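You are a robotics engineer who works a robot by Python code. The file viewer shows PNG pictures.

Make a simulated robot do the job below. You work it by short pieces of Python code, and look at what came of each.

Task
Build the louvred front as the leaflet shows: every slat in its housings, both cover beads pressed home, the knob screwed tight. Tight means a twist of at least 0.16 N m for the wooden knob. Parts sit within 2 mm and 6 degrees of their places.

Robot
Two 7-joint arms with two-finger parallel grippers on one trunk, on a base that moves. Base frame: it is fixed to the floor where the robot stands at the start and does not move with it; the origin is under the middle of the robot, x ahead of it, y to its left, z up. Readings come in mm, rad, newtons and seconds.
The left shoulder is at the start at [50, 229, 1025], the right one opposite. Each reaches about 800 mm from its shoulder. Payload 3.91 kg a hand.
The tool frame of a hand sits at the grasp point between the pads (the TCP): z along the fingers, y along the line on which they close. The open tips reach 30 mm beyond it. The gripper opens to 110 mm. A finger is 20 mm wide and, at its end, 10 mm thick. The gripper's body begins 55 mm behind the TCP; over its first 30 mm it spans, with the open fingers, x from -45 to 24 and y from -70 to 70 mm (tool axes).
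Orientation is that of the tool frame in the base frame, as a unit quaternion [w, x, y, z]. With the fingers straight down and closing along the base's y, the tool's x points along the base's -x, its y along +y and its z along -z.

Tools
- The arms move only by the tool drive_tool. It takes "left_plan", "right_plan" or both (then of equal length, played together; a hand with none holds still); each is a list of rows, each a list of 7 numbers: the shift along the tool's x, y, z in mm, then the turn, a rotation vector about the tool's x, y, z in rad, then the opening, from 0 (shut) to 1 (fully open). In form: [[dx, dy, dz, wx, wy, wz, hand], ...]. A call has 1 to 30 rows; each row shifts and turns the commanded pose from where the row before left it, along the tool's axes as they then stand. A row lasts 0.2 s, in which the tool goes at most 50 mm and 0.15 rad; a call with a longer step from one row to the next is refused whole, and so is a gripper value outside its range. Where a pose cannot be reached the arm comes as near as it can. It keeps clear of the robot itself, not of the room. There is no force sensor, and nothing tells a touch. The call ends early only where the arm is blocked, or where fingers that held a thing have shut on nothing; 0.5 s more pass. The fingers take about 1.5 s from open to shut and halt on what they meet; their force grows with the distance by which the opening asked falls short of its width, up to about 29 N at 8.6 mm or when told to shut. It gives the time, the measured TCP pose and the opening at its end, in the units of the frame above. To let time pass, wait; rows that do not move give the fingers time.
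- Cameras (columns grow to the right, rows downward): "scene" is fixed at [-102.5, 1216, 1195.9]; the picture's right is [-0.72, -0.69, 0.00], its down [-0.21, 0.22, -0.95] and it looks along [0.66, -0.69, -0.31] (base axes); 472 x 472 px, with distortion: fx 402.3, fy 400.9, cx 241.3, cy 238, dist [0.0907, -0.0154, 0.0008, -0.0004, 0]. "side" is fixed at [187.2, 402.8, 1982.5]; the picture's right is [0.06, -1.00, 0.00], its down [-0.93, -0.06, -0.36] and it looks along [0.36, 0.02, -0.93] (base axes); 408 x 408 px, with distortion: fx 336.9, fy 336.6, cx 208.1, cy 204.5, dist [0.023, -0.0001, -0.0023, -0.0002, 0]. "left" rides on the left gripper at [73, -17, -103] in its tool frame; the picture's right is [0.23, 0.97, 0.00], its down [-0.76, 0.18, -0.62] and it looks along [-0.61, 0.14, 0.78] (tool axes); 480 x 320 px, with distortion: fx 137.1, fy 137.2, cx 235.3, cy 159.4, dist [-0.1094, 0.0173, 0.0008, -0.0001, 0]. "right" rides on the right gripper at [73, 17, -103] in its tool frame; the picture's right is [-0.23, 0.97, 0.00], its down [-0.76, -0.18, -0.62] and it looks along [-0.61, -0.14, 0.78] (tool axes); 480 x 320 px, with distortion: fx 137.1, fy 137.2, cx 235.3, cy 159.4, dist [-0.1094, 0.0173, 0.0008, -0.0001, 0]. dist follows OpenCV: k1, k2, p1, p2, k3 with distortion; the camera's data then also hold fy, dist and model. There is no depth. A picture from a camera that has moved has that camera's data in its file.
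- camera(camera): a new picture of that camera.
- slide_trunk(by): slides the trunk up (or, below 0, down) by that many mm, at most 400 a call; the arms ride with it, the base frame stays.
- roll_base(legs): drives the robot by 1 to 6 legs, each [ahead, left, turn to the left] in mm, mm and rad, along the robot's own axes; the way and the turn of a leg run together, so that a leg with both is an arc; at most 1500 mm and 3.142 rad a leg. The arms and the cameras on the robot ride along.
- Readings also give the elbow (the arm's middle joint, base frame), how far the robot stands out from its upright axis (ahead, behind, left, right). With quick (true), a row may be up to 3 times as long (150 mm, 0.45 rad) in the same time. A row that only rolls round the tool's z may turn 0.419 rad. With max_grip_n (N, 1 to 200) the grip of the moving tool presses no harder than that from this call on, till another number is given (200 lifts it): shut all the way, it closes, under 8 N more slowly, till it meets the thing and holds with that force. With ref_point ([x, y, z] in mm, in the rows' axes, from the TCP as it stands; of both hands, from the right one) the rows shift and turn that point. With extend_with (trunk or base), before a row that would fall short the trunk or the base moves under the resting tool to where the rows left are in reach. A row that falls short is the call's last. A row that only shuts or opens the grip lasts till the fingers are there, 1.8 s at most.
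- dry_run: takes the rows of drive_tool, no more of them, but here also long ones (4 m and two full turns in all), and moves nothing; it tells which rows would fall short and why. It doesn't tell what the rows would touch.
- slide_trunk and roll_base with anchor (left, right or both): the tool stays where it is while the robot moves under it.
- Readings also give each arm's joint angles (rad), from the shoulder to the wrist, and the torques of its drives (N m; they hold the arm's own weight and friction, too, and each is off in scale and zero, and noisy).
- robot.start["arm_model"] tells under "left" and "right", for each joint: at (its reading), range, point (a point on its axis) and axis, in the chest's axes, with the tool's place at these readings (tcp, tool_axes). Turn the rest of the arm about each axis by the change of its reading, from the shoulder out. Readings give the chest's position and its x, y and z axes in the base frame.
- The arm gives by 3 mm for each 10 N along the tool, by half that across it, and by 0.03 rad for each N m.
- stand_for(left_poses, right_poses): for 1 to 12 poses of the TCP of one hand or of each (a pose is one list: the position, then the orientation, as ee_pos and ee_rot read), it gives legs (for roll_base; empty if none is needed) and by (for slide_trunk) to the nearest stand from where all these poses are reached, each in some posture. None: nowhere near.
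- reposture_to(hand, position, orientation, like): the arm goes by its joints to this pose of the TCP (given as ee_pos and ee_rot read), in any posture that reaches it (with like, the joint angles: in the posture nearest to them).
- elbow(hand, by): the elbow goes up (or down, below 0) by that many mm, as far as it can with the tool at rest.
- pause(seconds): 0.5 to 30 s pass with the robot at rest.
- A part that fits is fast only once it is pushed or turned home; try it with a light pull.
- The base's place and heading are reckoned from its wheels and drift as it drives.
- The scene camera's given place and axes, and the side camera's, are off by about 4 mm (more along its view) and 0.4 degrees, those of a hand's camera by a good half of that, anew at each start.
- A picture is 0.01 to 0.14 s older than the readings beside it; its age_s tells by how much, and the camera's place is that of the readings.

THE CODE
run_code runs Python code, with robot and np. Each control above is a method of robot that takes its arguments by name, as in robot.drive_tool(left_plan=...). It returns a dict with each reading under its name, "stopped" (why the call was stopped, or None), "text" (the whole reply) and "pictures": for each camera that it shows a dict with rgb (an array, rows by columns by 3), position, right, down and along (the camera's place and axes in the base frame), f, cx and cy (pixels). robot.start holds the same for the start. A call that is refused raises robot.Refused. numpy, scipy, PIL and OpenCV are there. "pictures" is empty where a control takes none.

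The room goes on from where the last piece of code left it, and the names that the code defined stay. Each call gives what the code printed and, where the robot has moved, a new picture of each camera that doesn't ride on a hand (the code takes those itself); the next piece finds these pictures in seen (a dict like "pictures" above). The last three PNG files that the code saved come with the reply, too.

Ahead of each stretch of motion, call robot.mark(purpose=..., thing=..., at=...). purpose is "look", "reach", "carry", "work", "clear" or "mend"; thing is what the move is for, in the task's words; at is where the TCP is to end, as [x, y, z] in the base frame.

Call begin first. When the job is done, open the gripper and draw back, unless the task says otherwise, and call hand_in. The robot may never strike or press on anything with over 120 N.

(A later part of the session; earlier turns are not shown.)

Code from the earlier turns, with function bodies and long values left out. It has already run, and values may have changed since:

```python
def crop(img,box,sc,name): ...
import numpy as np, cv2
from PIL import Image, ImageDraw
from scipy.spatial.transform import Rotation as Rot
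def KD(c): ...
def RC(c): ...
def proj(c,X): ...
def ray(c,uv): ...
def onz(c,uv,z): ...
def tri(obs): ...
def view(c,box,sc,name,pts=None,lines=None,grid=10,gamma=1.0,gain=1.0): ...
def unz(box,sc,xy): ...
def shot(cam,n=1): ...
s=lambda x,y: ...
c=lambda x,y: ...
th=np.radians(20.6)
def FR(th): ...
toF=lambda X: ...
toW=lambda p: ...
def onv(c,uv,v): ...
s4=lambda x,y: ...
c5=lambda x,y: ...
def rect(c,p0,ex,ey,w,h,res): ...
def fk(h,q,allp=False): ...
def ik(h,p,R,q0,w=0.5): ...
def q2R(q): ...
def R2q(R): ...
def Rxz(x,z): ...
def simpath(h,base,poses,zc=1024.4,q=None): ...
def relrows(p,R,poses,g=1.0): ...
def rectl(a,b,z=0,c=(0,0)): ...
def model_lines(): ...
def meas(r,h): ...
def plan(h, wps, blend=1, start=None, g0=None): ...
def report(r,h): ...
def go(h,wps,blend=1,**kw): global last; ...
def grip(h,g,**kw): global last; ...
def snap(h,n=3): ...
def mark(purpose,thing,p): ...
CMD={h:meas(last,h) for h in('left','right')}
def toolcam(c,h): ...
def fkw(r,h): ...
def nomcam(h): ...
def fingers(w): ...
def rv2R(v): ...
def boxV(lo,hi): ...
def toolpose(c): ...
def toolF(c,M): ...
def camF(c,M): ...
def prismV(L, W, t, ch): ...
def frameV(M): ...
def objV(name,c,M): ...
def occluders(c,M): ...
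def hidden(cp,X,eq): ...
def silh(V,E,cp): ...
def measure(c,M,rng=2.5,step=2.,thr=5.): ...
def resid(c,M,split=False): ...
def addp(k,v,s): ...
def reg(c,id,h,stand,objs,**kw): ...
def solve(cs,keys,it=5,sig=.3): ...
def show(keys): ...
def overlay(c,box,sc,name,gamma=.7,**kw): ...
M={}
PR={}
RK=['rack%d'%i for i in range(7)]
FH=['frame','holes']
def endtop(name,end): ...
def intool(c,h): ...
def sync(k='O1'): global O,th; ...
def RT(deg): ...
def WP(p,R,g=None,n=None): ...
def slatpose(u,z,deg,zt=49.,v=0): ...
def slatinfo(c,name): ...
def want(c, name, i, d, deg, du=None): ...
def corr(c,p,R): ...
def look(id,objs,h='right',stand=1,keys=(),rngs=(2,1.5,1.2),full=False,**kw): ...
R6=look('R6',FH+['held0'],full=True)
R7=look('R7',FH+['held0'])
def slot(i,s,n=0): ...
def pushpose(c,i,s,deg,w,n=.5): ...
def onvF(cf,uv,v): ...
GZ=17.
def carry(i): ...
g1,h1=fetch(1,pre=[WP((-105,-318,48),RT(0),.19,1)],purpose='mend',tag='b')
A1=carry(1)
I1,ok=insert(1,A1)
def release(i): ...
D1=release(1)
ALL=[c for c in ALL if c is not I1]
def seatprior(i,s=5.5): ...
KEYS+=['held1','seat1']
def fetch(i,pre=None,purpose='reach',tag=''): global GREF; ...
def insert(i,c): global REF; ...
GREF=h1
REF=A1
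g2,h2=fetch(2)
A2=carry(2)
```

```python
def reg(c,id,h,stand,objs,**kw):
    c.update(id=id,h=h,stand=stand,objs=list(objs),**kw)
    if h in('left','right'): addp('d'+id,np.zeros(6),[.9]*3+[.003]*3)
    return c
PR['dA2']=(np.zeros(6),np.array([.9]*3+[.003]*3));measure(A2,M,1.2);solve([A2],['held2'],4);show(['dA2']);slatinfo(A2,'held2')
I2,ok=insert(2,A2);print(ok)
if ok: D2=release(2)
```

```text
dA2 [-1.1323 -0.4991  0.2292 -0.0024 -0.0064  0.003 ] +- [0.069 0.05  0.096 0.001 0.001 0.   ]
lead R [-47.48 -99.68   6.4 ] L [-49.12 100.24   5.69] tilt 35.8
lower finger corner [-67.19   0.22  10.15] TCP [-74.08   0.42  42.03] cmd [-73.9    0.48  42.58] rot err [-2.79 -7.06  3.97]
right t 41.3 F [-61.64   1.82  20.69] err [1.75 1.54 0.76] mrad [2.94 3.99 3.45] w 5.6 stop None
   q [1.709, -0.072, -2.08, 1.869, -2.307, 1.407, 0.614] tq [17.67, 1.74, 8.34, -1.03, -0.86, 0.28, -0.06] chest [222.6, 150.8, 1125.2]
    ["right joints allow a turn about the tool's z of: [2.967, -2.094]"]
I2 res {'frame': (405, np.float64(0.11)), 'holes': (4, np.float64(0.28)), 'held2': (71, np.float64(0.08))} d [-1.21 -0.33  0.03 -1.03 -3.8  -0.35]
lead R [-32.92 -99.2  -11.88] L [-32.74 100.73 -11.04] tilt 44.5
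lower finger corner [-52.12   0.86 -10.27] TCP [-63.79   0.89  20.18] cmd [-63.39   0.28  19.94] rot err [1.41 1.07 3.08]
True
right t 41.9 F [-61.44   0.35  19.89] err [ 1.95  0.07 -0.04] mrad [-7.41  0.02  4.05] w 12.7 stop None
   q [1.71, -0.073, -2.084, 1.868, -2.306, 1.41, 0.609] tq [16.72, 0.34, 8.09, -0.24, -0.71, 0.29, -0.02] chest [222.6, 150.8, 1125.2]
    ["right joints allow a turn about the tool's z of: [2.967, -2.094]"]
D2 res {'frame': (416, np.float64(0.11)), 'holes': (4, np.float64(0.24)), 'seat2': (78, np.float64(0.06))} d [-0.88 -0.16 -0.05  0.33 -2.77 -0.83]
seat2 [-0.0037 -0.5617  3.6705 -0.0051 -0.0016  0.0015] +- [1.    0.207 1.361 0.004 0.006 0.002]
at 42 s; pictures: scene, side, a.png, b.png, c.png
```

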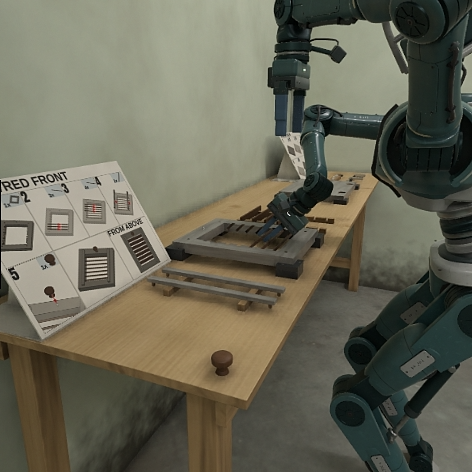

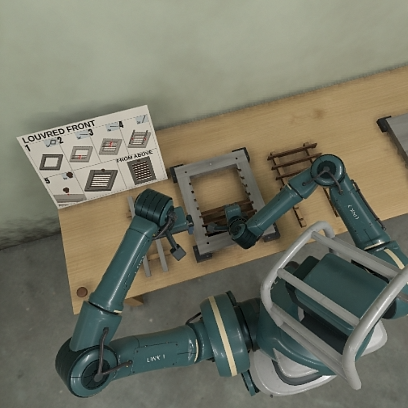

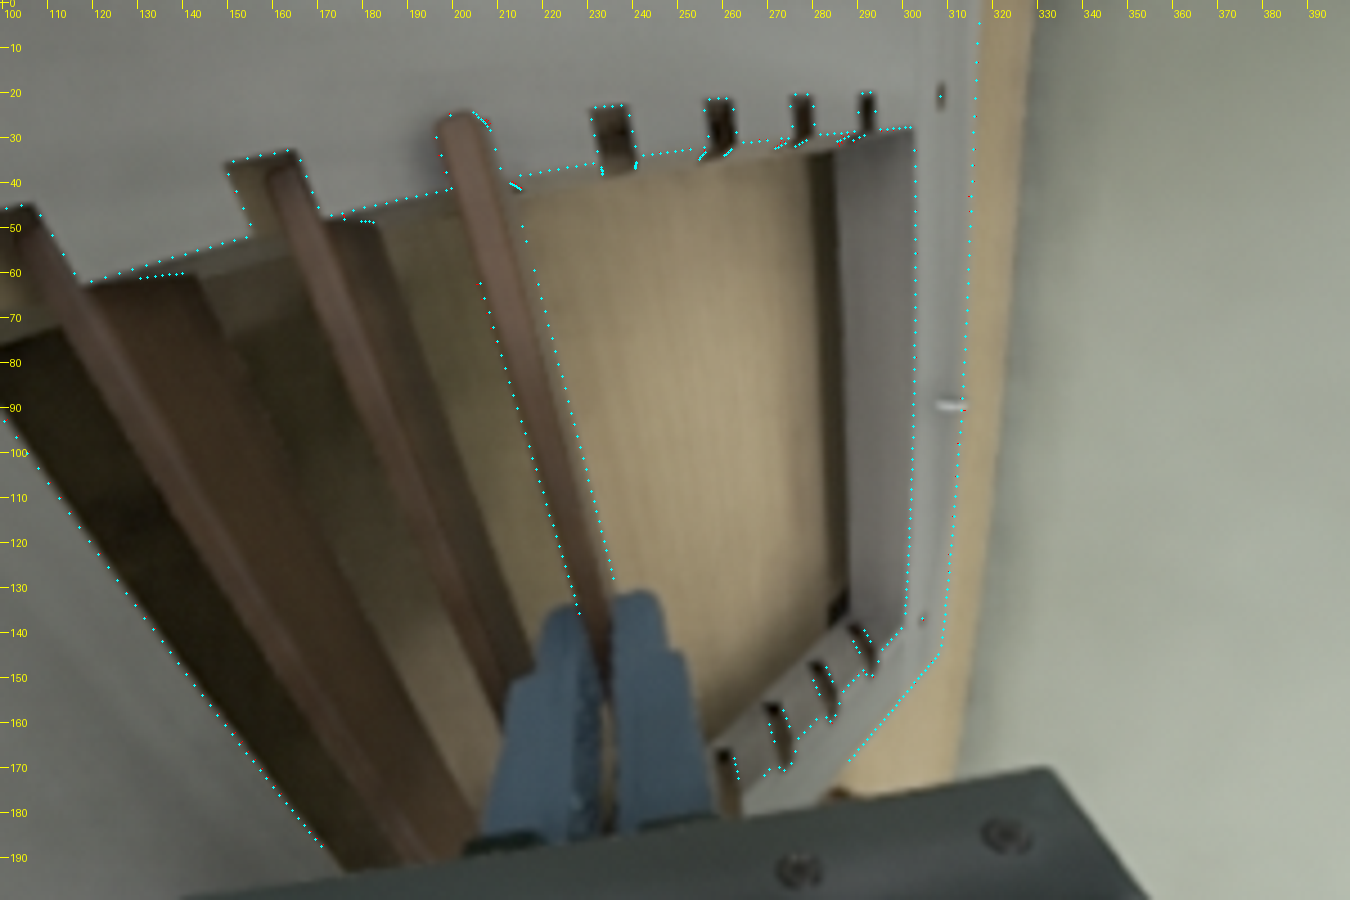

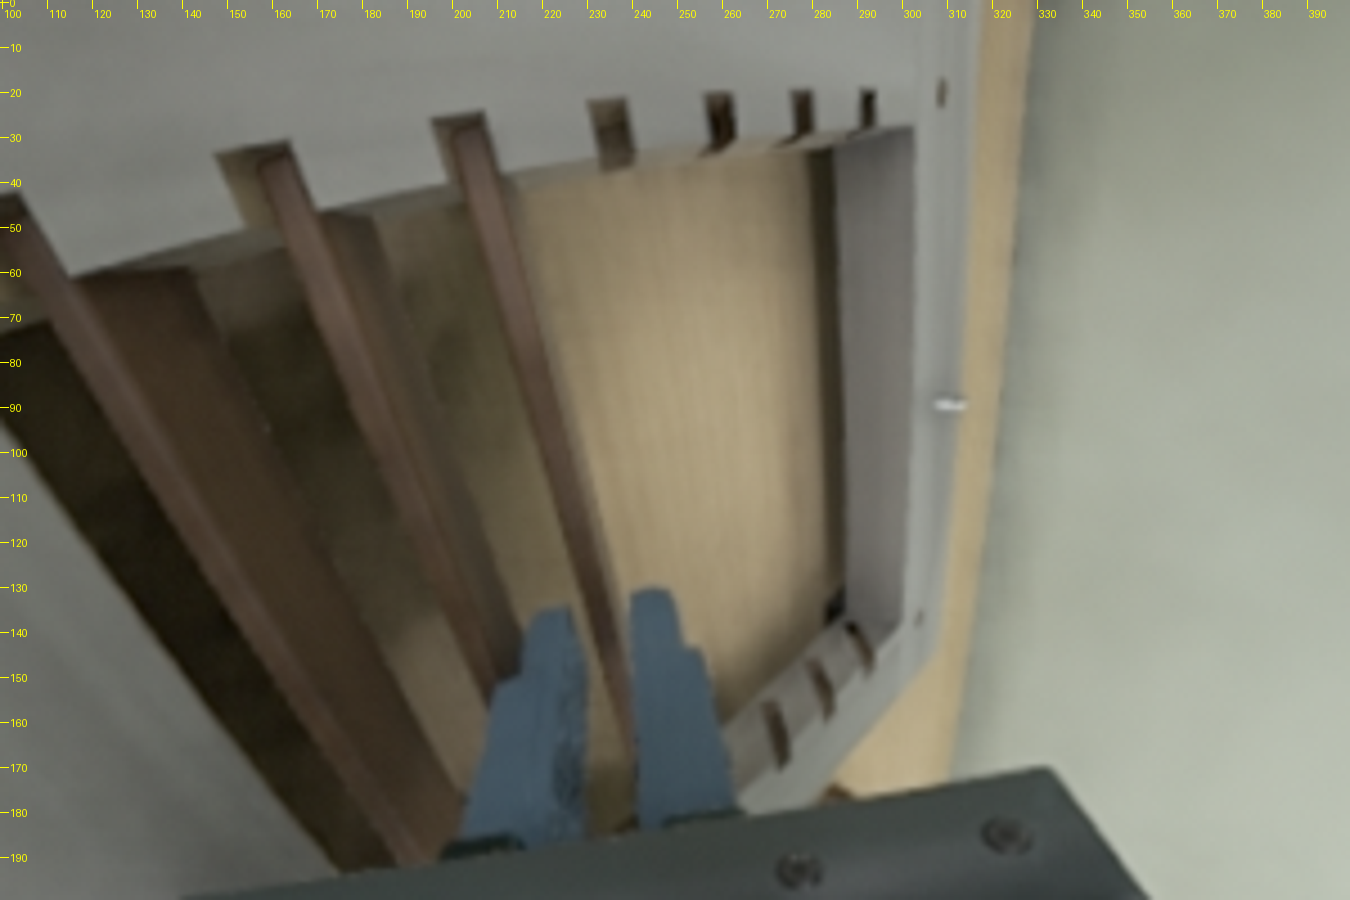

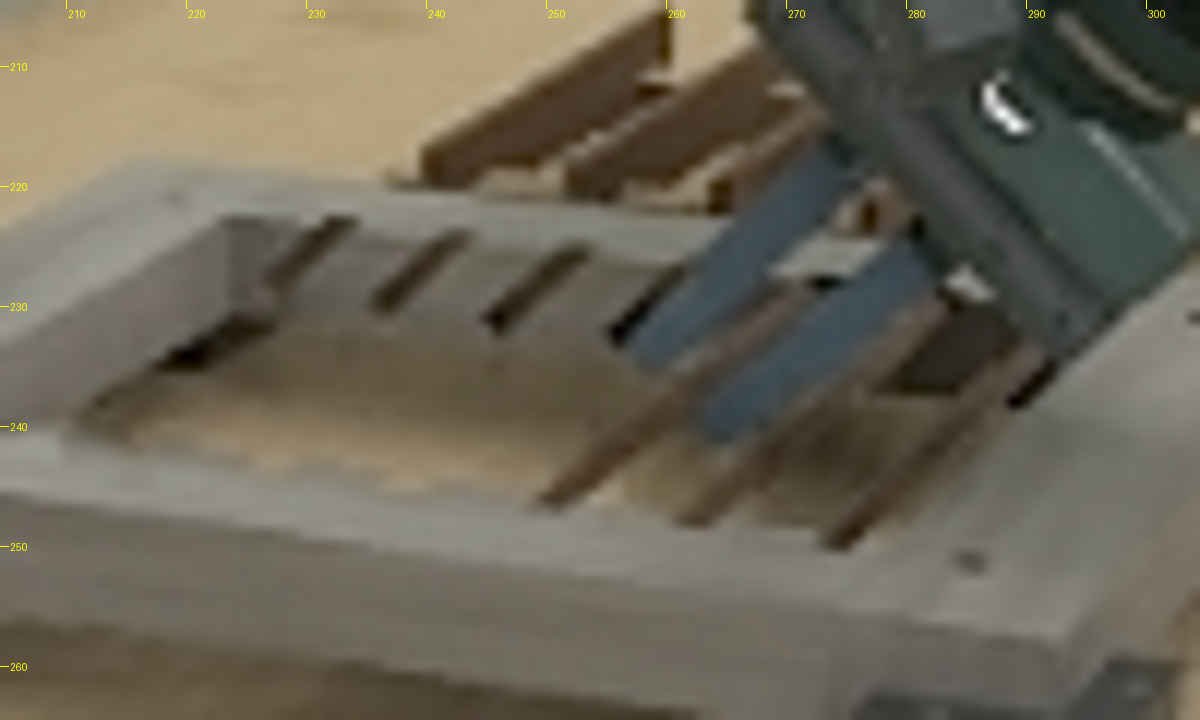

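```python
def corr(c,p,R):
    cs=c if isinstance(c,list) else [c]; dp=[];dr=[]
    for c in cs:
        pt,Rt_=toolF(c,M); dp.append(toF(c['cmd'][0])-pt); dr.append(Rot.from_matrix(FR(th).T@c['cmd'][1]@Rt_.T).as_rotvec())
    return p+np.mean(dp,0), rv2R(np.mean(dr,0))@R
GS=[g1,h1,g2,h2];AS=[A1,A2]
def cycle(i):
    global GREF,REF
    GREF=GS[-4:];REF=AS[-3:]
    GS.extend(fetch(i));A=carry(i);AS.append(A)
    rr=resid(A,M,True);assert np.median(abs(rr['frame']))<.16 and np.median(abs(rr['held%d'%i]))<.16
    I,ok=insert(i,A);print(ok)
    if ok: return release(i)
D3=cycle(3)
```

```text
right t 44.8 F [ -16.1  -325.27    6.19] err [1.03 0.02 1.28] mrad [-0.73 -2.02 -1.14] w 19.9 stop None
   q [1.78, 0.871, -2.119, 1.737, -1.496, 1.168, -0.747] tq [17.87, -0.77, 8.59, -0.26, -0.11, -0.11, -0.1] chest [222.7, 150.7, 1125.2]
    ["right joints allow a turn about the tool's z of: [3.84, -2.269]"]
G3 res {'rack3': (106, np.float64(0.07)), 'rack4': (107, np.float64(0.11)), 'rack5': (89, np.float64(0.1)), 'rack6': (83, np.float64(0.05))} d [ 0.39  0.59 -0.08  1.6   1.1  -0.65]
grasp off [ 0.72 -0.28 -0.83] [ 1.95 -0.17 -0.54]
right t 45.5 F [ -15.16 -325.62    5.69] err [ 1.25 -0.05  1.61] mrad [ 1.22 -2.19 -1.68] w 13.9 stop None
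   q [1.777, 0.871, -2.119, 1.735, -1.497, 1.166, -0.749] tq [17.71, -0.28, 8.92, 0.07, 0.01, 0.01, -0.09] chest [222.6, 150.8, 1125.2]
    ["right joints allow a turn about the tool's z of: [3.84, -2.269]"]
right t 46.1 F [ -15.2  -325.71    5.59] err [ 1.22 -0.14  1.51] mrad [ 1.22 -2.19 -1.68] w 5.9 stop None
   q [1.777, 0.871, -2.119, 1.735, -1.497, 1.166, -0.749] tq [17.53, -0.57, 8.77, -0.32, 0.0, -0.04, -0.08] chest [222.6, 150.8, 1125.2]
    ["right joints allow a turn about the tool's z of: [3.84, -2.269]"]
H3 res {'rack3': (74, np.float64(0.08)), 'rack4': (109, np.float64(0.13)), 'rack5': (84, np.float64(0.08)), 'rack6': (81, np.float64(0.03))} d [ 0.24  0.33 -0.62  1.35  0.49 -1.43]
held prior [ 0.49  0.23 16.4 ] [199.93  -0.1    0.37]
right t 49.4 F [-38.2   -0.28  40.29] err [ 1.99  0.2  -2.5 ] mrad [ 0.14 -1.12 -4.62] w 5.9 stop None
   q [1.778, -0.003, -2.021, 1.789, -2.079, 1.262, 0.408] tq [18.61, 1.77, 8.63, -0.7, -0.73, 0.08, -0.12] chest [222.6, 150.8, 1125.0]
    ["right joints allow a turn about the tool's z of: [3.316, -3.491]"]
A3 res {'frame': (386, np.float64(0.08)), 'holes': (4, np.float64(0.16)), 'held3': (76, np.float64(0.08))} d [-0.68 -0.26  0.06 -0.63 -1.15 -0.49]
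held3 [ 0.5643  0.0766 16.4463  0.001  -0.0029  0.0024] +- [0.186 0.125 0.462 0.005 0.004 0.001]
lead R [ -15.18 -100.33    3.89] L [-13.81  99.59   4.35] tilt 34.7
lower finger corner [-33.42  -0.81   8.6 ] TCP [-39.87  -0.89  40.63] cmd [-40.2   -0.48  42.79] rot err [ 0.69  0.28 -4.4 ]
slot u -10.333263266634034
right t 51.2 F [-34.45   0.35  29.09] err [-4.28  0.55  7.56] mrad [-1.8  -8.33 -2.78] w 5.9 stop None
   q [1.751, -0.066, -2.11, 1.81, -2.302, 1.333, 0.574] tq [12.99, 2.3, 2.88, -4.44, -0.81, -0.49, -0.17] chest [221.0, 149.4, 1124.6]
    ["right joints allow a turn about the tool's z of: [2.967, -2.094]"]
I3 res {'frame': (362, np.float64(0.08)), 'holes': (4, np.float64(0.17)), 'held3': (83, np.float64(0.21))} d [-1.61 -0.32 -0.17  0.07 -2.93  0.81]
lead R [ -4.44 -99.04  -2.08] L [ -4.87 100.89  -2.34] tilt 45.7
lower finger corner [-24.08   0.33  -1.42] TCP [-36.53   0.29  28.79] cmd [-30.16  -0.2   21.54] rot err [ -0.58 -11.63  -2.23]
False
at 51 s; pictures: scene, side, a.png
```

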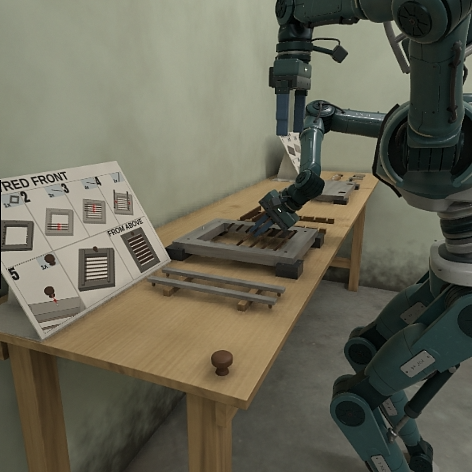

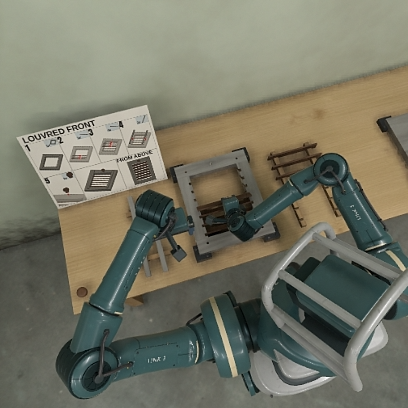

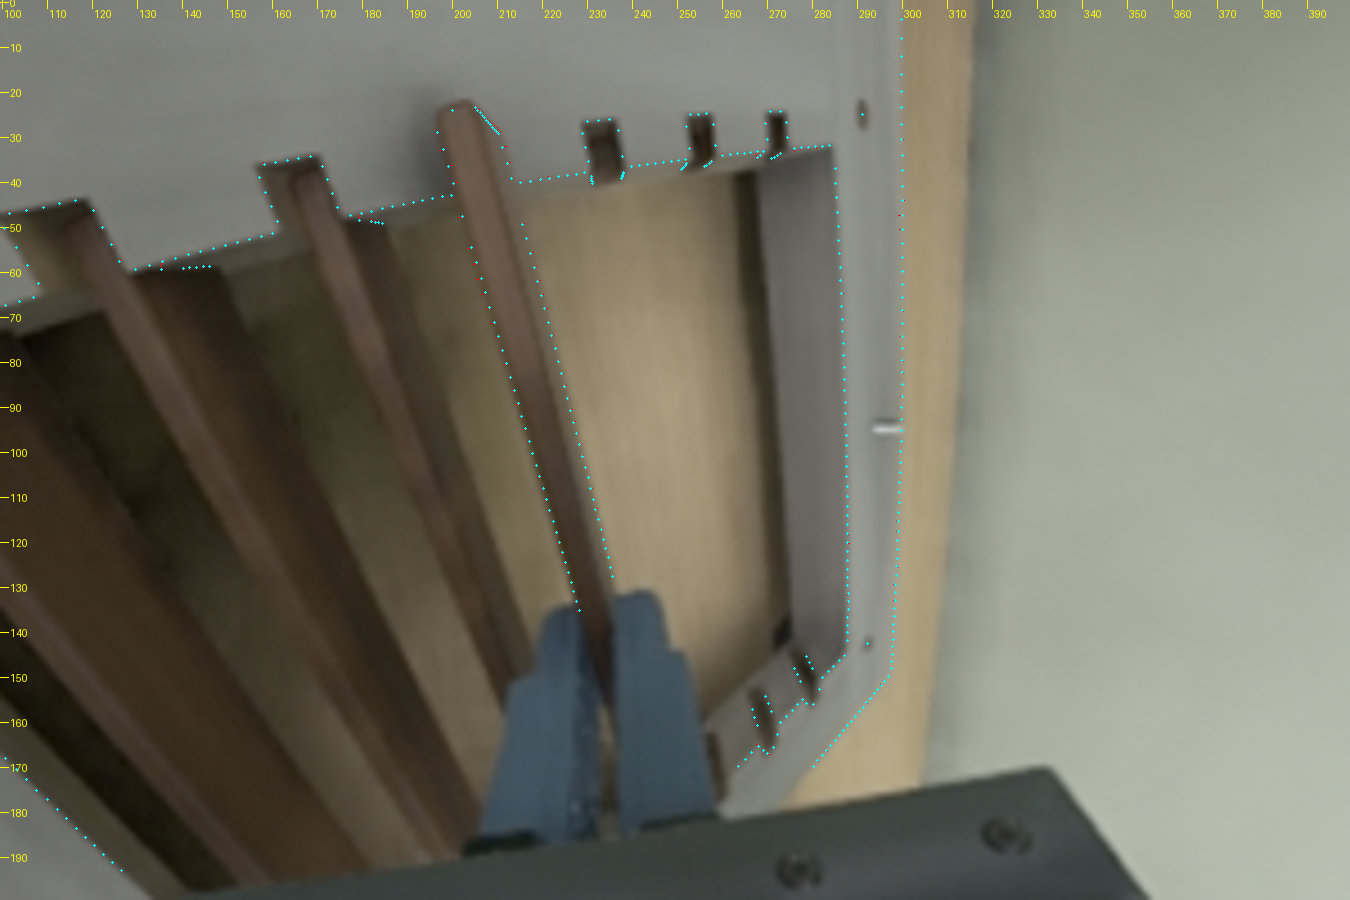

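```python
p,R=want([A1,A2,R6,R7],'held3',3,-2,38)
print(p,toF(CMD['right'][0]))
mark('mend','slat',toW(p))
pc,Rc=CMD['right']
r=go('right',[(pc-Rc[:,2]*11+Rc[:,1]*-.5,Rc,None,2),WP(p,R,None,2)])
addp('held3b',M['held3']+[0,0,-2.5,0,0,0],[.8,.2,2,.015,.02,.003])
A3b=look('A3b',FH+['held3b'],keys=['held3b'],occ=['seat%d'%j for j in range(3)]);show(['held3b']);slatinfo(A3b,'held3b')
Cb=shot('scene',3);reg(Cb,'Cb','scene',0,['held3b'],tie=A3b);Sb=shot('side',3);reg(Sb,'Sb','side',0,['held3b'],tie=A3b)
for k in range(2):
    measure(Cb,M,1.2);measure(Sb,M,1.2);solve([A3b,Cb],['held3b'],3)
show(['held3b']);slatinfo(A3b,'held3b')
overlay(A3b,(100,0,400,200),4.5,'a.png');overlay(Cb,(205,205,305,265),12,'c.png')
Image.fromarray(np.hstack([view(cc,(180,10,290,195),5.5,None,gamma=.7) for cc in(AS[-1],A3b)])).save('b.png')
```

```text
[-38.76  -1.44  37.  ] [-30.16  -0.2   21.54]
right t 52.5 F [-37.1   -3.04  38.29] err [ 1.67 -1.61  1.29] mrad [-3.3  -4.39  2.76] w 6.0 stop None
   q [1.773, -0.016, -2.042, 1.801, -2.147, 1.281, 0.447] tq [18.98, 0.98, 8.83, -0.06, -0.76, 0.19, -0.06] chest [222.4, 150.9, 1124.0]
    ["right joints allow a turn about the tool's z of: [3.142, -3.142]"]
A3b res {'frame': (377, np.float64(0.07)), 'holes': (4, np.float64(0.07)), 'held3b': (82, np.float64(0.06))} d [-0.78  0.17 -0.09 -1.53 -0.56 -0.49]
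held3b [ 0.452   0.04   13.6911 -0.0123 -0.      0.0028] +- [0.406 0.17  1.111 0.005 0.012 0.002]
lead R [ -11.37 -100.83    6.11] L [-12.06  99.1    5.71] tilt 38.7
lower finger corner [-29.47  -1.41   6.89] TCP [-37.71  -1.34  38.53] cmd [-38.76  -1.44  37.  ] rot err [-3.96 -2.46  3.04]
held3b [ 0.6103 -0.0613 14.4963 -0.0129  0.0038  0.0029] +- [0.286 0.131 0.787 0.005 0.011 0.002]
lead R [ -10.73 -100.56    5.12] L [-11.86  99.36   5.32] tilt 38.8
lower finger corner [-29.48  -1.41   6.88] TCP [-37.72  -1.34  38.52] cmd [-38.76  -1.44  37.  ] rot err [-3.91 -2.51  3.  ]
at 53 s; pictures: scene, side, a.png, c.png, b.png
```

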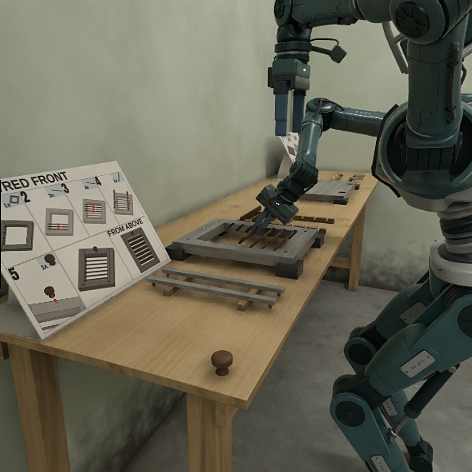

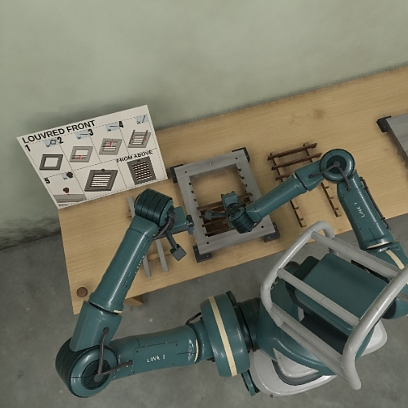

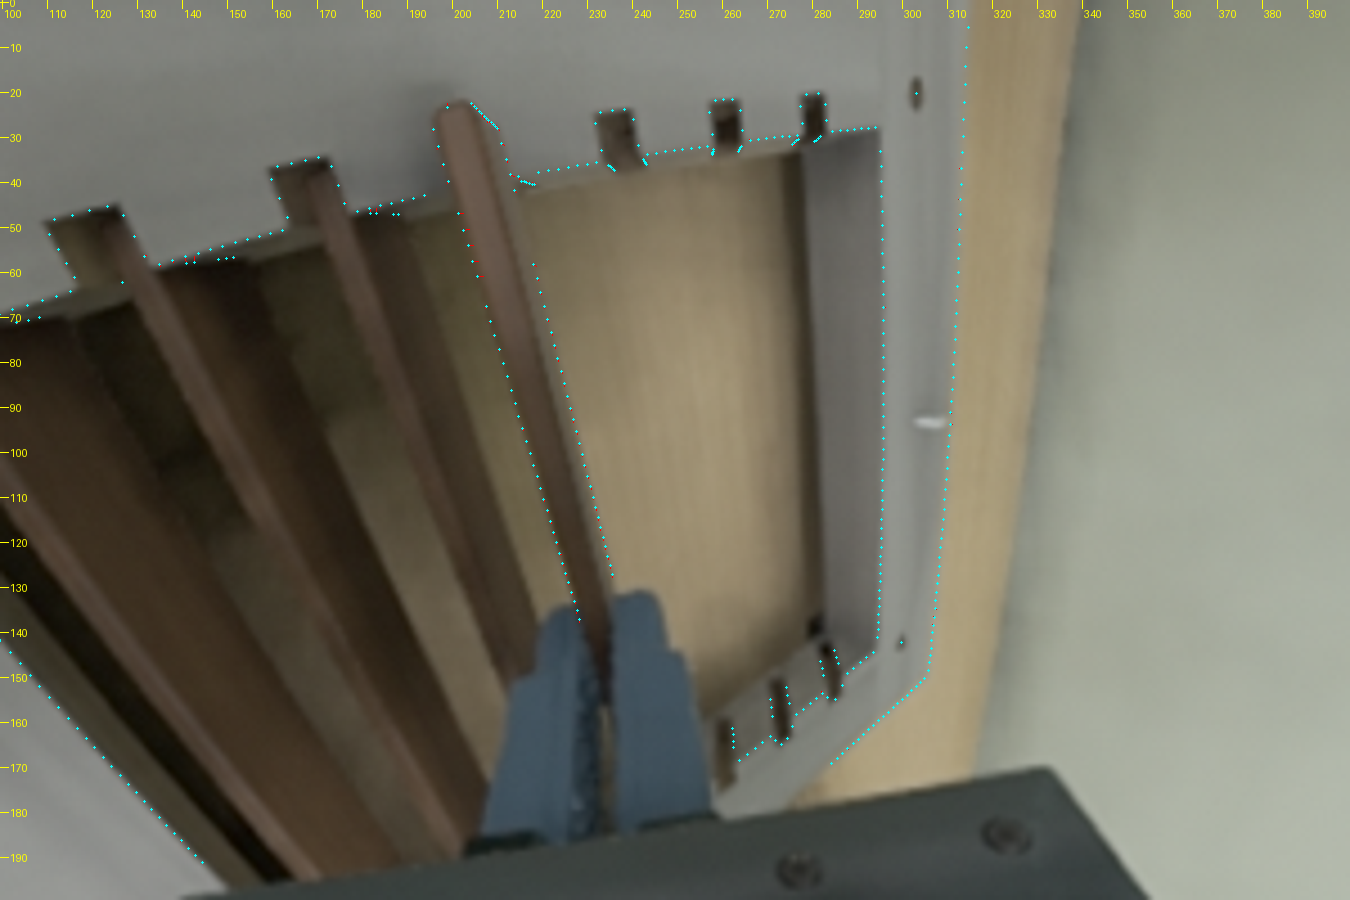

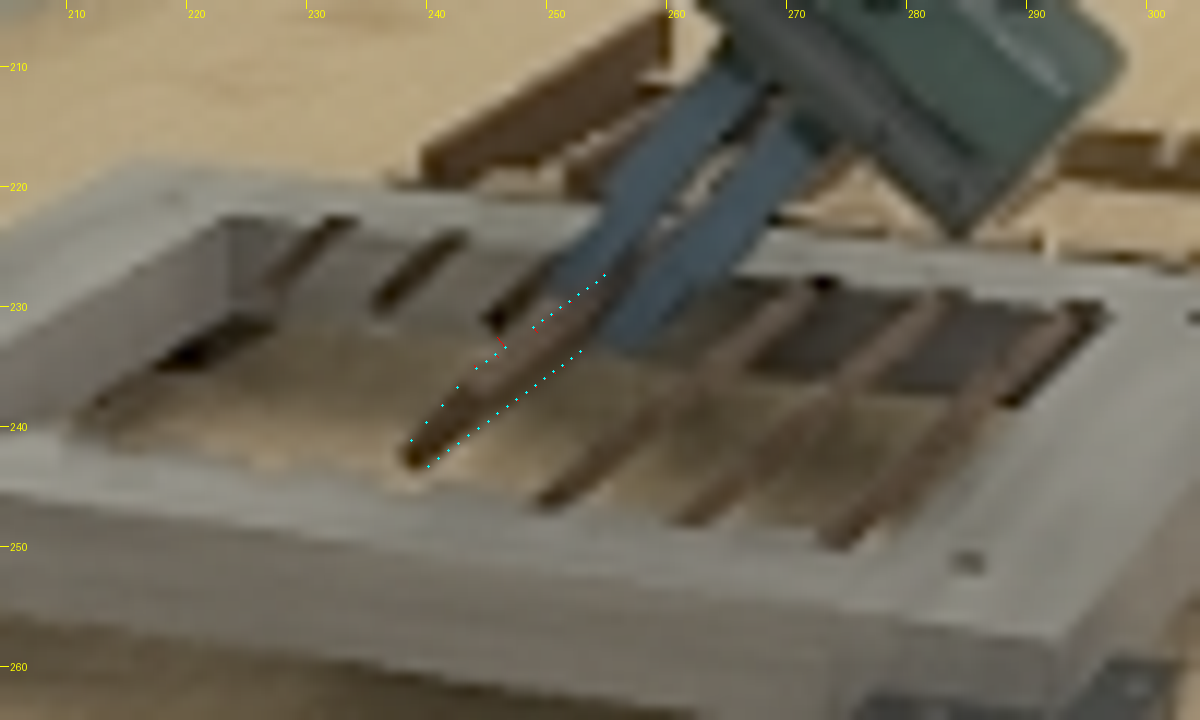

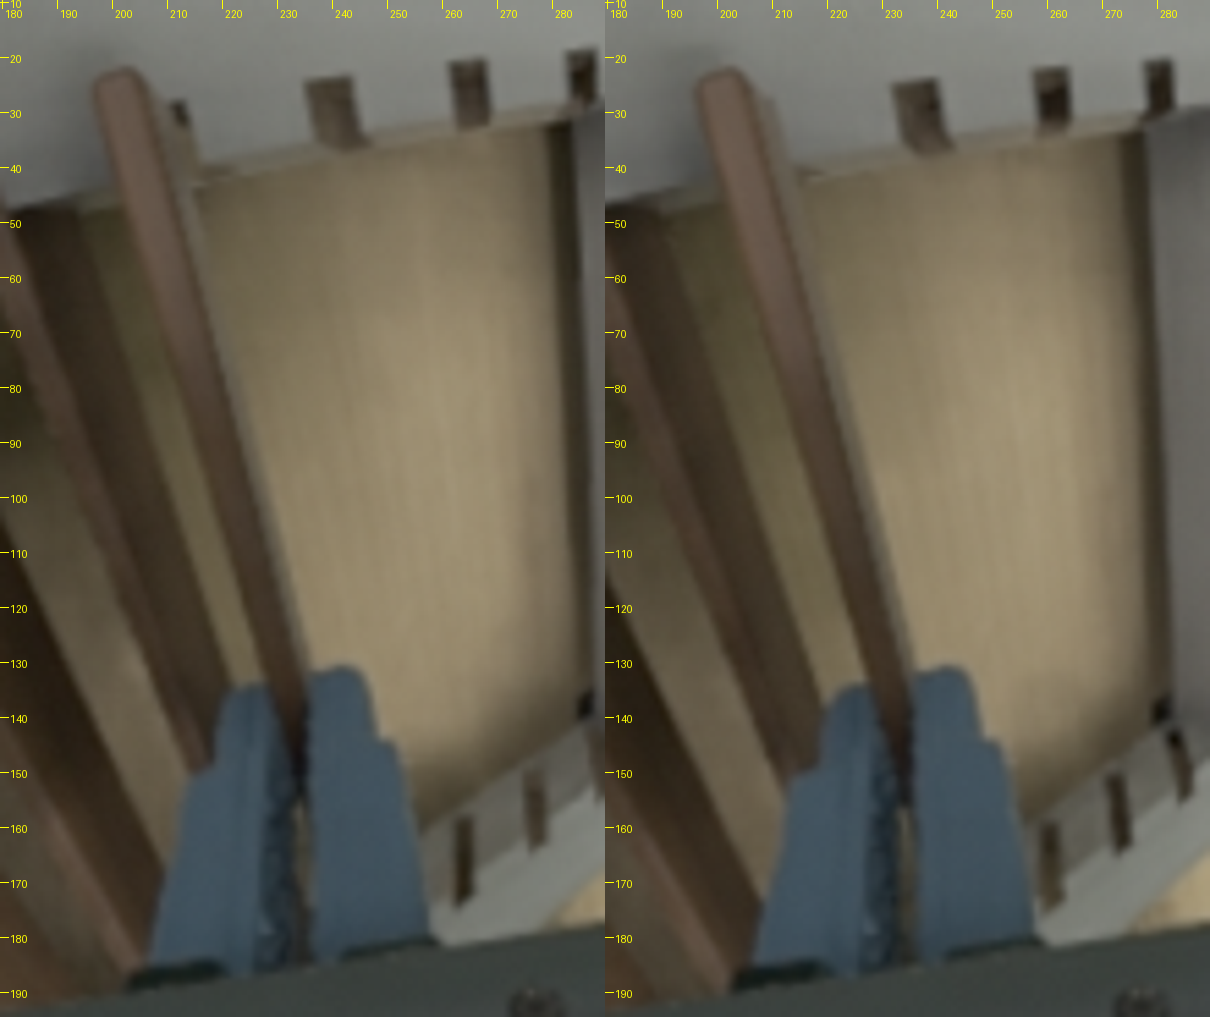

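```python
AS=[A1,D1,A2,D2,AS[-1],A3b]
for cc in AS+GS: print(cc['id'],toolF(cc,M)[0]-toF(cc['cmd'][0]))
def insert(i,c,nm=None,purpose='carry',first=((-3.6,35,-1.3),)):
    nm=nm or 'held%d'%i; dend=(M[nm][2]+M['slat'][1]-30+2.5)*.7071
    W=[]
    for d,a,b in tuple(first)+((-1.5,35,-1.3),(1.5,36,-1.3),(4.5,39,-1.1),(8,44,-.4),(dend,45,0)):
        p,R=want(AS,nm,i,d,a);W.append((p+[b,0,0],R))
    mark(purpose,'slat',toW(W[-1][0]))
    r=go('right',[WP(p,R,None,1) for p,R in W])
    assert r['stopped'] is None and r['right_width']>4
    c2=look('I%d'%i+nm,FH+[nm],occ=['seat%d'%j for j in range(i)]);ld=slatinfo(c2,nm);ALL.pop()
    rr=resid(c2,M,True)[nm]
    overlay(c2,(100,0,400,200),4.5,'a.png')
    return c2,(ld[:,2].max()<-8 and len(rr)>50 and np.median(abs(rr))<.25)
I3,ok=insert(3,A3b,'held3b','mend',first=((-4.5,36,-.5),(-3.6,35,-1.3)));print(ok)
if ok: D3=release(3)
```

```text
A1 [-0.73 -0.02 -0.26]
D1 [ 0.72  0.39 -0.47]
A2 [-0.18 -0.06 -0.55]
D2 [ 0.49 -0.2   0.05]
A3 [ 0.33 -0.41 -2.16]
A3b [1.04 0.1  1.51]
G1b [ 2.4   0.23 -0.05]
H1b [ 2.04  0.36 -0.71]
G2 [ 1.61 -0.01  1.38]
H2 [1.79 0.49 0.7 ]
G3 [1.46 0.66 1.16]
H3 [1.27 0.09 0.56]
right t 54.4 F [-28.86  -0.98  21.19] err [ 1.02 -0.46  1.26] mrad [-0.78 -2.07  4.04] w 6.0 stop None
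   q [1.742, -0.07, -2.122, 1.782, -2.286, 1.306, 0.559] tq [18.02, 1.15, 7.15, -0.97, -0.85, 0.37, -0.07] chest [222.4, 150.9, 1124.3]
    ["right joints allow a turn about the tool's z of: [2.967, -2.094]"]
I3held3b res {'frame': (371, np.float64(0.07)), 'holes': (4, np.float64(0.19)), 'held3b': (72, np.float64(0.06))} d [-0.92 -0.05  0.24  0.35  0.69 -1.56]
lead R [ -0.37 -99.6   -9.47] L [ -0.39 100.33  -9.47] tilt 45.0
lower finger corner [-18.64  -0.35  -9.78] TCP [-30.25  -0.2   20.78] cmd [-29.88  -0.52  19.94] rot err [-2.   -1.23  0.4 ]
True
right t 55.0 F [-28.71  -1.15  21.19] err [ 1.17 -0.63  1.26] mrad [-2.31 -1.8   0.42] w 13.0 stop None
   q [1.742, -0.07, -2.122, 1.782, -2.286, 1.306, 0.559] tq [17.7, 1.4, 7.96, -0.5, -0.68, 0.2, -0.08] chest [222.4, 150.9, 1124.3]
    ["right joints allow a turn about the tool's z of: [2.967, -2.094]"]
D3 res {'frame': (383, np.float64(0.08)), 'holes': (4, np.float64(0.09)), 'seat3': (83, np.float64(0.07))} d [-0.77 -0.08 -0.34 -1.55 -2.28  0.56]
seat3 [-0.0026 -0.6118  5.0121 -0.0023 -0.003   0.0022] +- [1.    0.204 1.424 0.004 0.006 0.002]
at 55 s; pictures: scene, side, a.png, b.png, c.png
```

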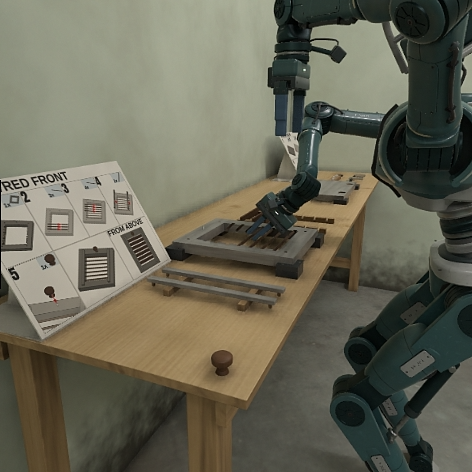

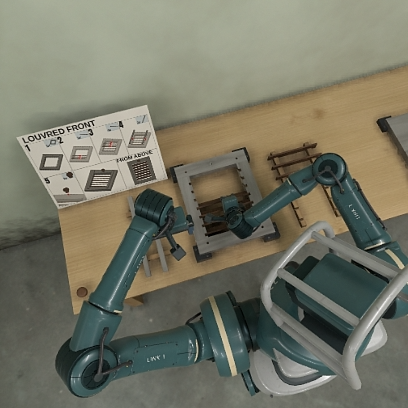

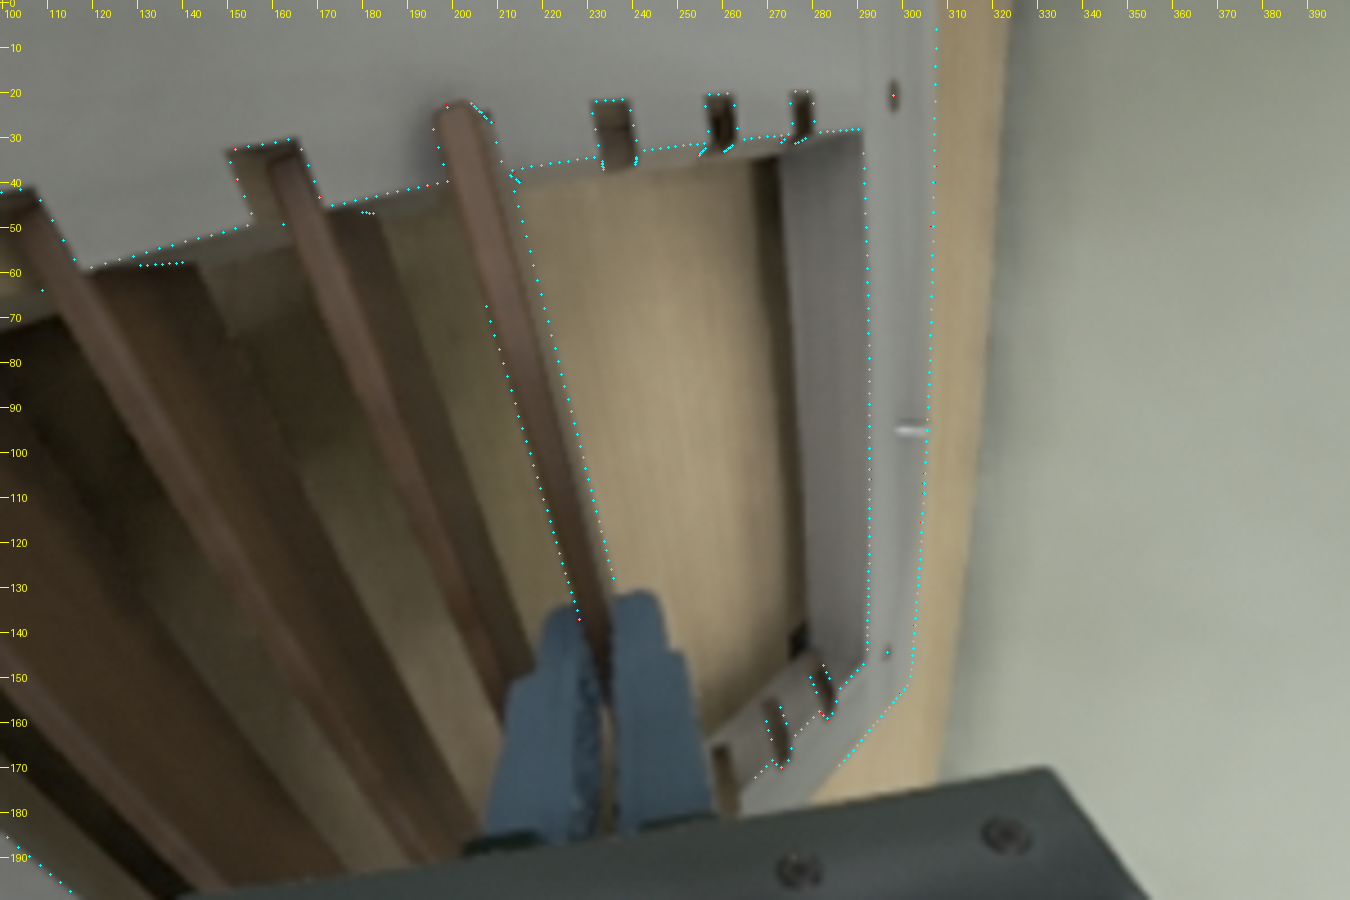

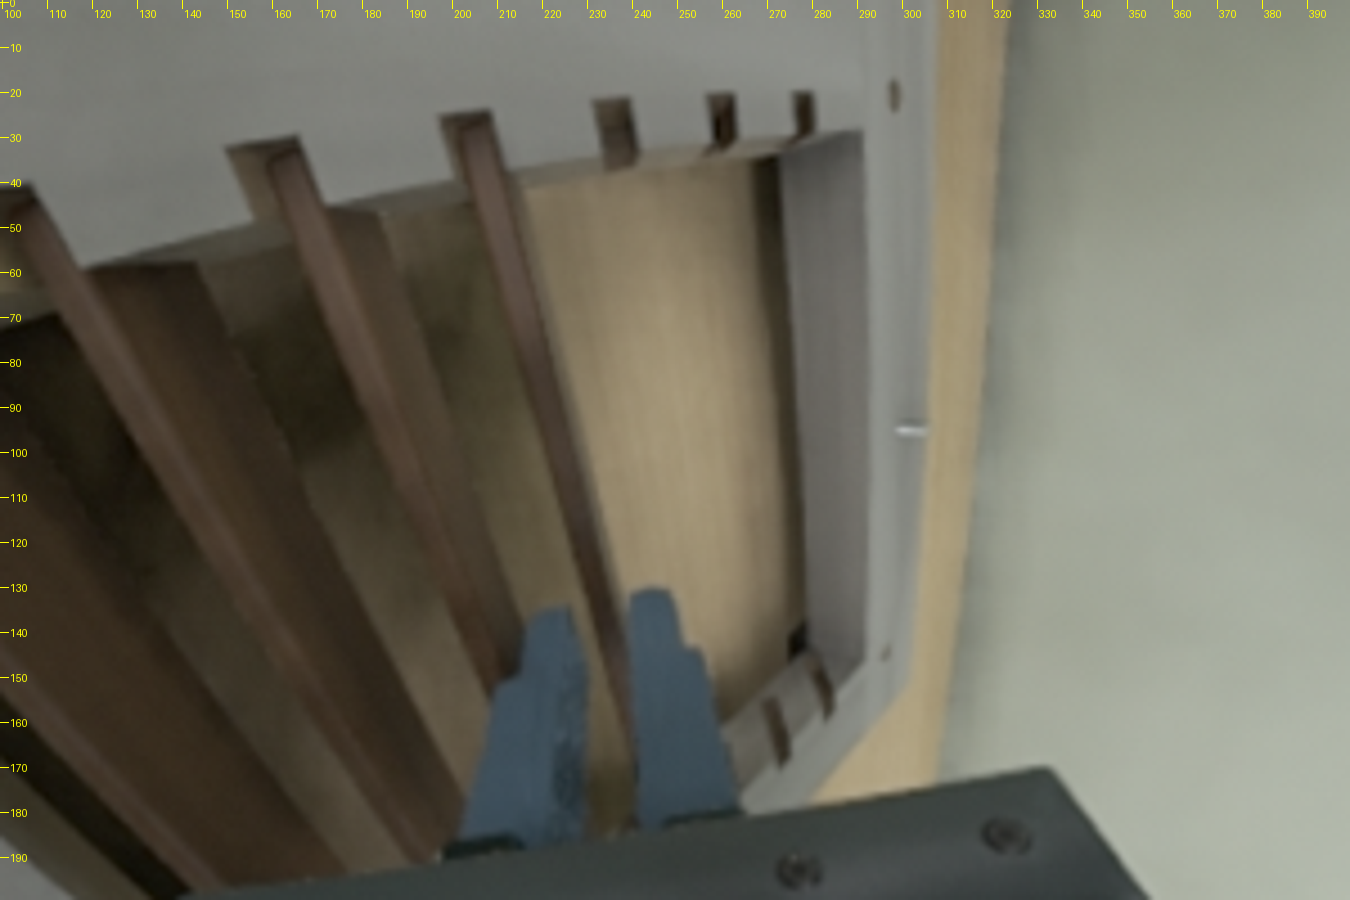

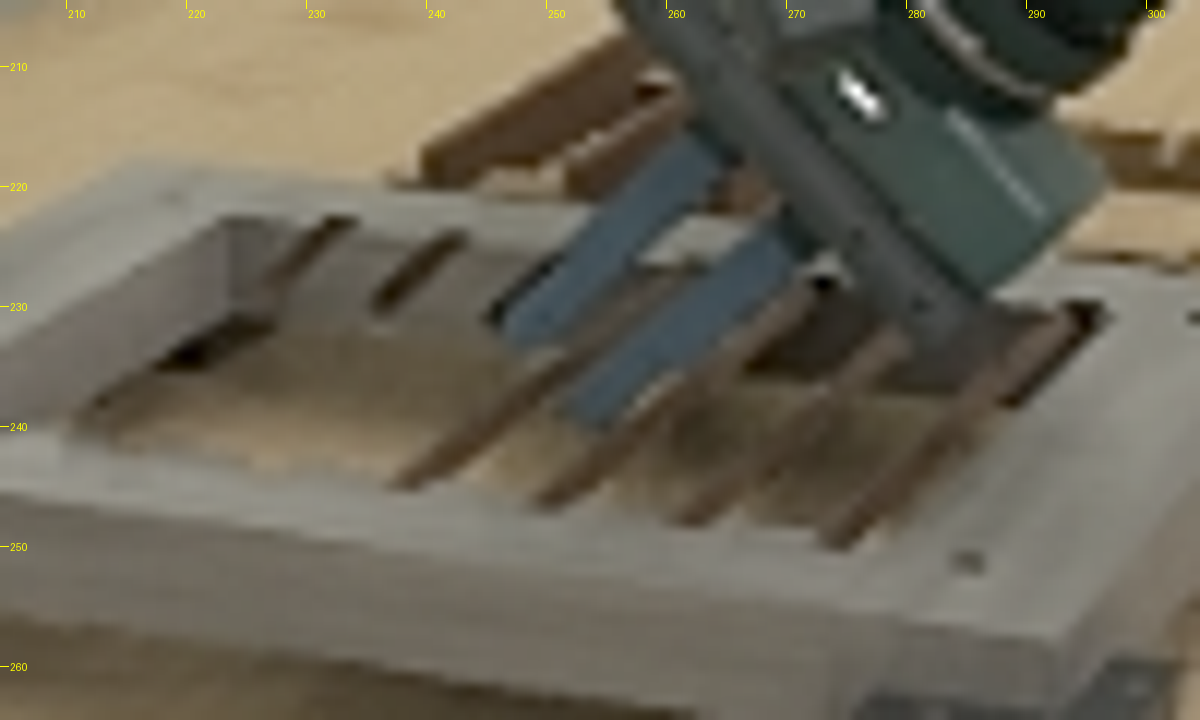

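```python
AS.append(D3)
def fetch(i):
    u0,pit,v,z,yaw=M['rack'];p,R=corr(GREF,np.array([u0+pit*i,v,z+GZ]),RT(0));p0=toF(CMD['right'][0])
    mark('reach','slat',toW(p))
    pre=[WP(p0+[-11,0,12],RT(45),.115,1),WP(p0+[-20,-20,48],RT(41),.15,1),WP(p+[0,18,54],RT(1),.18,7)]
    r=go('right',pre+[WP(p+[0,0,25],R,.18,1),WP(p,R,.18,2)])
    assert r['stopped'] is None
    c=look('G%d'%i,RK[i:],keys=['rack%d'%i],rngs=(3,2,1.5,1.2));pt,Rt_=toolF(c,M);V=objV('rack%d'%i,c,M);top=V[[1,2,9,10]].mean(0)
    e=top+[0,0,GZ]-pt;er=1000*Rot.from_matrix(Rt_@RT(0).T).as_rotvec();print('grasp off',e,er);assert abs(e).max()<3.5
    if abs(e[0])>1.0 or abs(e).max()>2.2 or abs(er[2])>8:
        p,R=corr(c,top+[0,0,GZ],RT(0)); r=go('right',[WP(p,R,.13,1)],blend=0)
    r=grip('right',0)
    assert 4<r['right_width']<7
    c2=look('H%d'%i,RK[i:],keys=['rack%d'%i]);pt,Rt_=toolF(c2,M);V=(objV('rack%d'%i,c2,M)-pt)@Rt_
    t=V[[1,2,9,10]].mean(0);ax=V[8:].mean(0)-V[:8].mean(0)
    addp('held%d'%i,[t[0],0,t[2],0,-ax[2]/200,0],[.6,.2,.5,.01,.004,.002]);print('held prior',t,ax)
    return c,c2
def cycle(i):
    global GREF,REF
    GREF=GS[-6:];REF=AS
    GS.extend(fetch(i));A=carry(i);AS.append(A)
    rr=resid(A,M,True);assert np.median(abs(rr['frame']))<.16 and np.median(abs(rr['held%d'%i]))<.16
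    dv=corr(A,np.zeros(3),np.eye(3))[0]-corr(AS,np.zeros(3),np.eye(3))[0];print('dev from mean',dv);assert abs(dv).max()<2.2
    I,ok=insert(i,A);print(ok)
    if ok:
        D=release(i);AS.append(D);return D
D4=cycle(4)
```

```text
right t 58.0 F [  30.05 -323.98    5.09] err [2.02 1.35 0.36] mrad [ 1.37 -3.73 -1.54] w 19.8 stop None
   q [1.765, 0.756, -2.128, 1.527, -1.4, 1.157, -0.864] tq [19.63, -0.87, 8.56, -0.67, -0.08, -0.07, -0.08] chest [221.8, 151.1, 1123.5]
    ["right joints allow a turn about the tool's z of: [3.84, -2.094]"]
G4 res {'rack4': (97, np.float64(0.08)), 'rack5': (106, np.float64(0.08)), 'rack6': (90, np.float64(0.05))} d [ 0.08 -1.09 -0.59  0.79  0.72 -3.08]
grasp off [ 0.61 -0.06  0.69] [ 1.84 -1.81 -4.12]
right t 58.8 F [  30.02 -323.75    5.09] err [1.99 1.58 0.36] mrad [-1.92 -6.01 -1.54] w 5.8 stop None
   q [1.765, 0.756, -2.128, 1.527, -1.4, 1.157, -0.864] tq [19.5, -0.31, 8.55, -0.65, 0.05, -0.03, -0.12] chest [221.7, 151.2, 1123.5]
    ["right joints allow a turn about the tool's z of: [3.84, -2.094]"]
H4 res {'rack4': (72, np.float64(0.07)), 'rack5': (107, np.float64(0.09)), 'rack6': (92, np.float64(0.04))} d [ 0.14 -0.69 -0.8   1.22  0.37 -2.39]
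held prior [-0.83  0.2  16.1 ] [199.93  -0.13   0.22]
right t 62.1 F [-4.35  1.53 41.79] err [ 2.33  0.72 -0.58] mrad [-0.49 -1.96  3.9 ] w 5.8 stop None
   q [1.808, -0.019, -2.068, 1.677, -2.033, 1.162, 0.326] tq [19.36, 1.87, 8.04, -1.17, -0.77, 0.06, -0.11] chest [221.7, 151.1, 1123.9]
    ["right joints allow a turn about the tool's z of: [3.316, -3.491]"]
A4 res {'frame': (350, np.float64(0.07)), 'holes': (4, np.float64(0.15)), 'held4': (72, np.float64(0.05))} d [-0.9  -0.73  0.65 -1.51 -2.01 -1.46]
held4 [-0.6774  0.097  16.1073 -0.0091 -0.0018  0.0005] +- [0.225 0.125 0.462 0.005 0.004 0.002]
lead R [ 20.15 -99.6    5.89] L [ 19.85 100.32   6.22] tilt 35.6
lower finger corner [ 1.04  1.02 10.  ] TCP [-5.64  0.91 41.96] cmd [-6.68  0.81 42.38] rot err [-0.43 -3.35  2.78]
slot u 23.689087693802392
dev from mean [-0.71 -0.08  0.15]
right t 63.7 F [ 4.99  0.83 20.49] err [1.04 0.2  0.76] mrad [-1.97 -0.14  5.88] w 5.8 stop None
   q [1.763, -0.07, -2.155, 1.681, -2.258, 1.196, 0.499] tq [19.96, 2.25, 7.76, -2.32, -0.83, 0.28, -0.17] chest [221.6, 151.2, 1123.9]
    ["right joints allow a turn about the tool's z of: [3.142, -2.094]"]
I4held4 res {'frame': (323, np.float64(0.08)), 'holes': (4, np.float64(0.24)), 'held4': (71, np.float64(0.06))} d [-1.08 -0.84  0.76 -0.87 -2.65 -1.51]
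lead R [ 34.95 -99.95 -10.34] L [ 34.42  99.97 -10.17] tilt 44.9
lower finger corner [15.34  0.65 -9.43] TCP [ 3.57  0.55 21.03] cmd [ 3.96  0.63 19.74] rot err [-1.22 -0.48  3.35]
True
right t 64.3 F [ 5.69 -0.18 21.99] err [ 1.73 -0.81  2.26] mrad [ 1.63 -3.99  3.1 ] w 12.8 stop None
   q [1.763, -0.068, -2.155, 1.681, -2.264, 1.199, 0.503] tq [19.34, 1.25, 8.12, -1.26, -0.6, 0.17, -0.13] chest [221.7, 151.2, 1123.9]
    ["right joints allow a turn about the tool's z of: [3.142, -2.094]"]
D4 res {'frame': (268, np.float64(0.09)), 'holes': (4, np.float64(0.45)), 'seat4': (61, np.float64(0.07))} d [-1.25 -0.63 -0.91 -3.01 -1.21 -3.27]
seat4 [ 0.0163 -0.4961  3.653  -0.0068 -0.0007  0.0014] +- [1.    0.208 1.434 0.004 0.006 0.002]
at 64 s; pictures: scene, side, a.png, b.png, c.png
```

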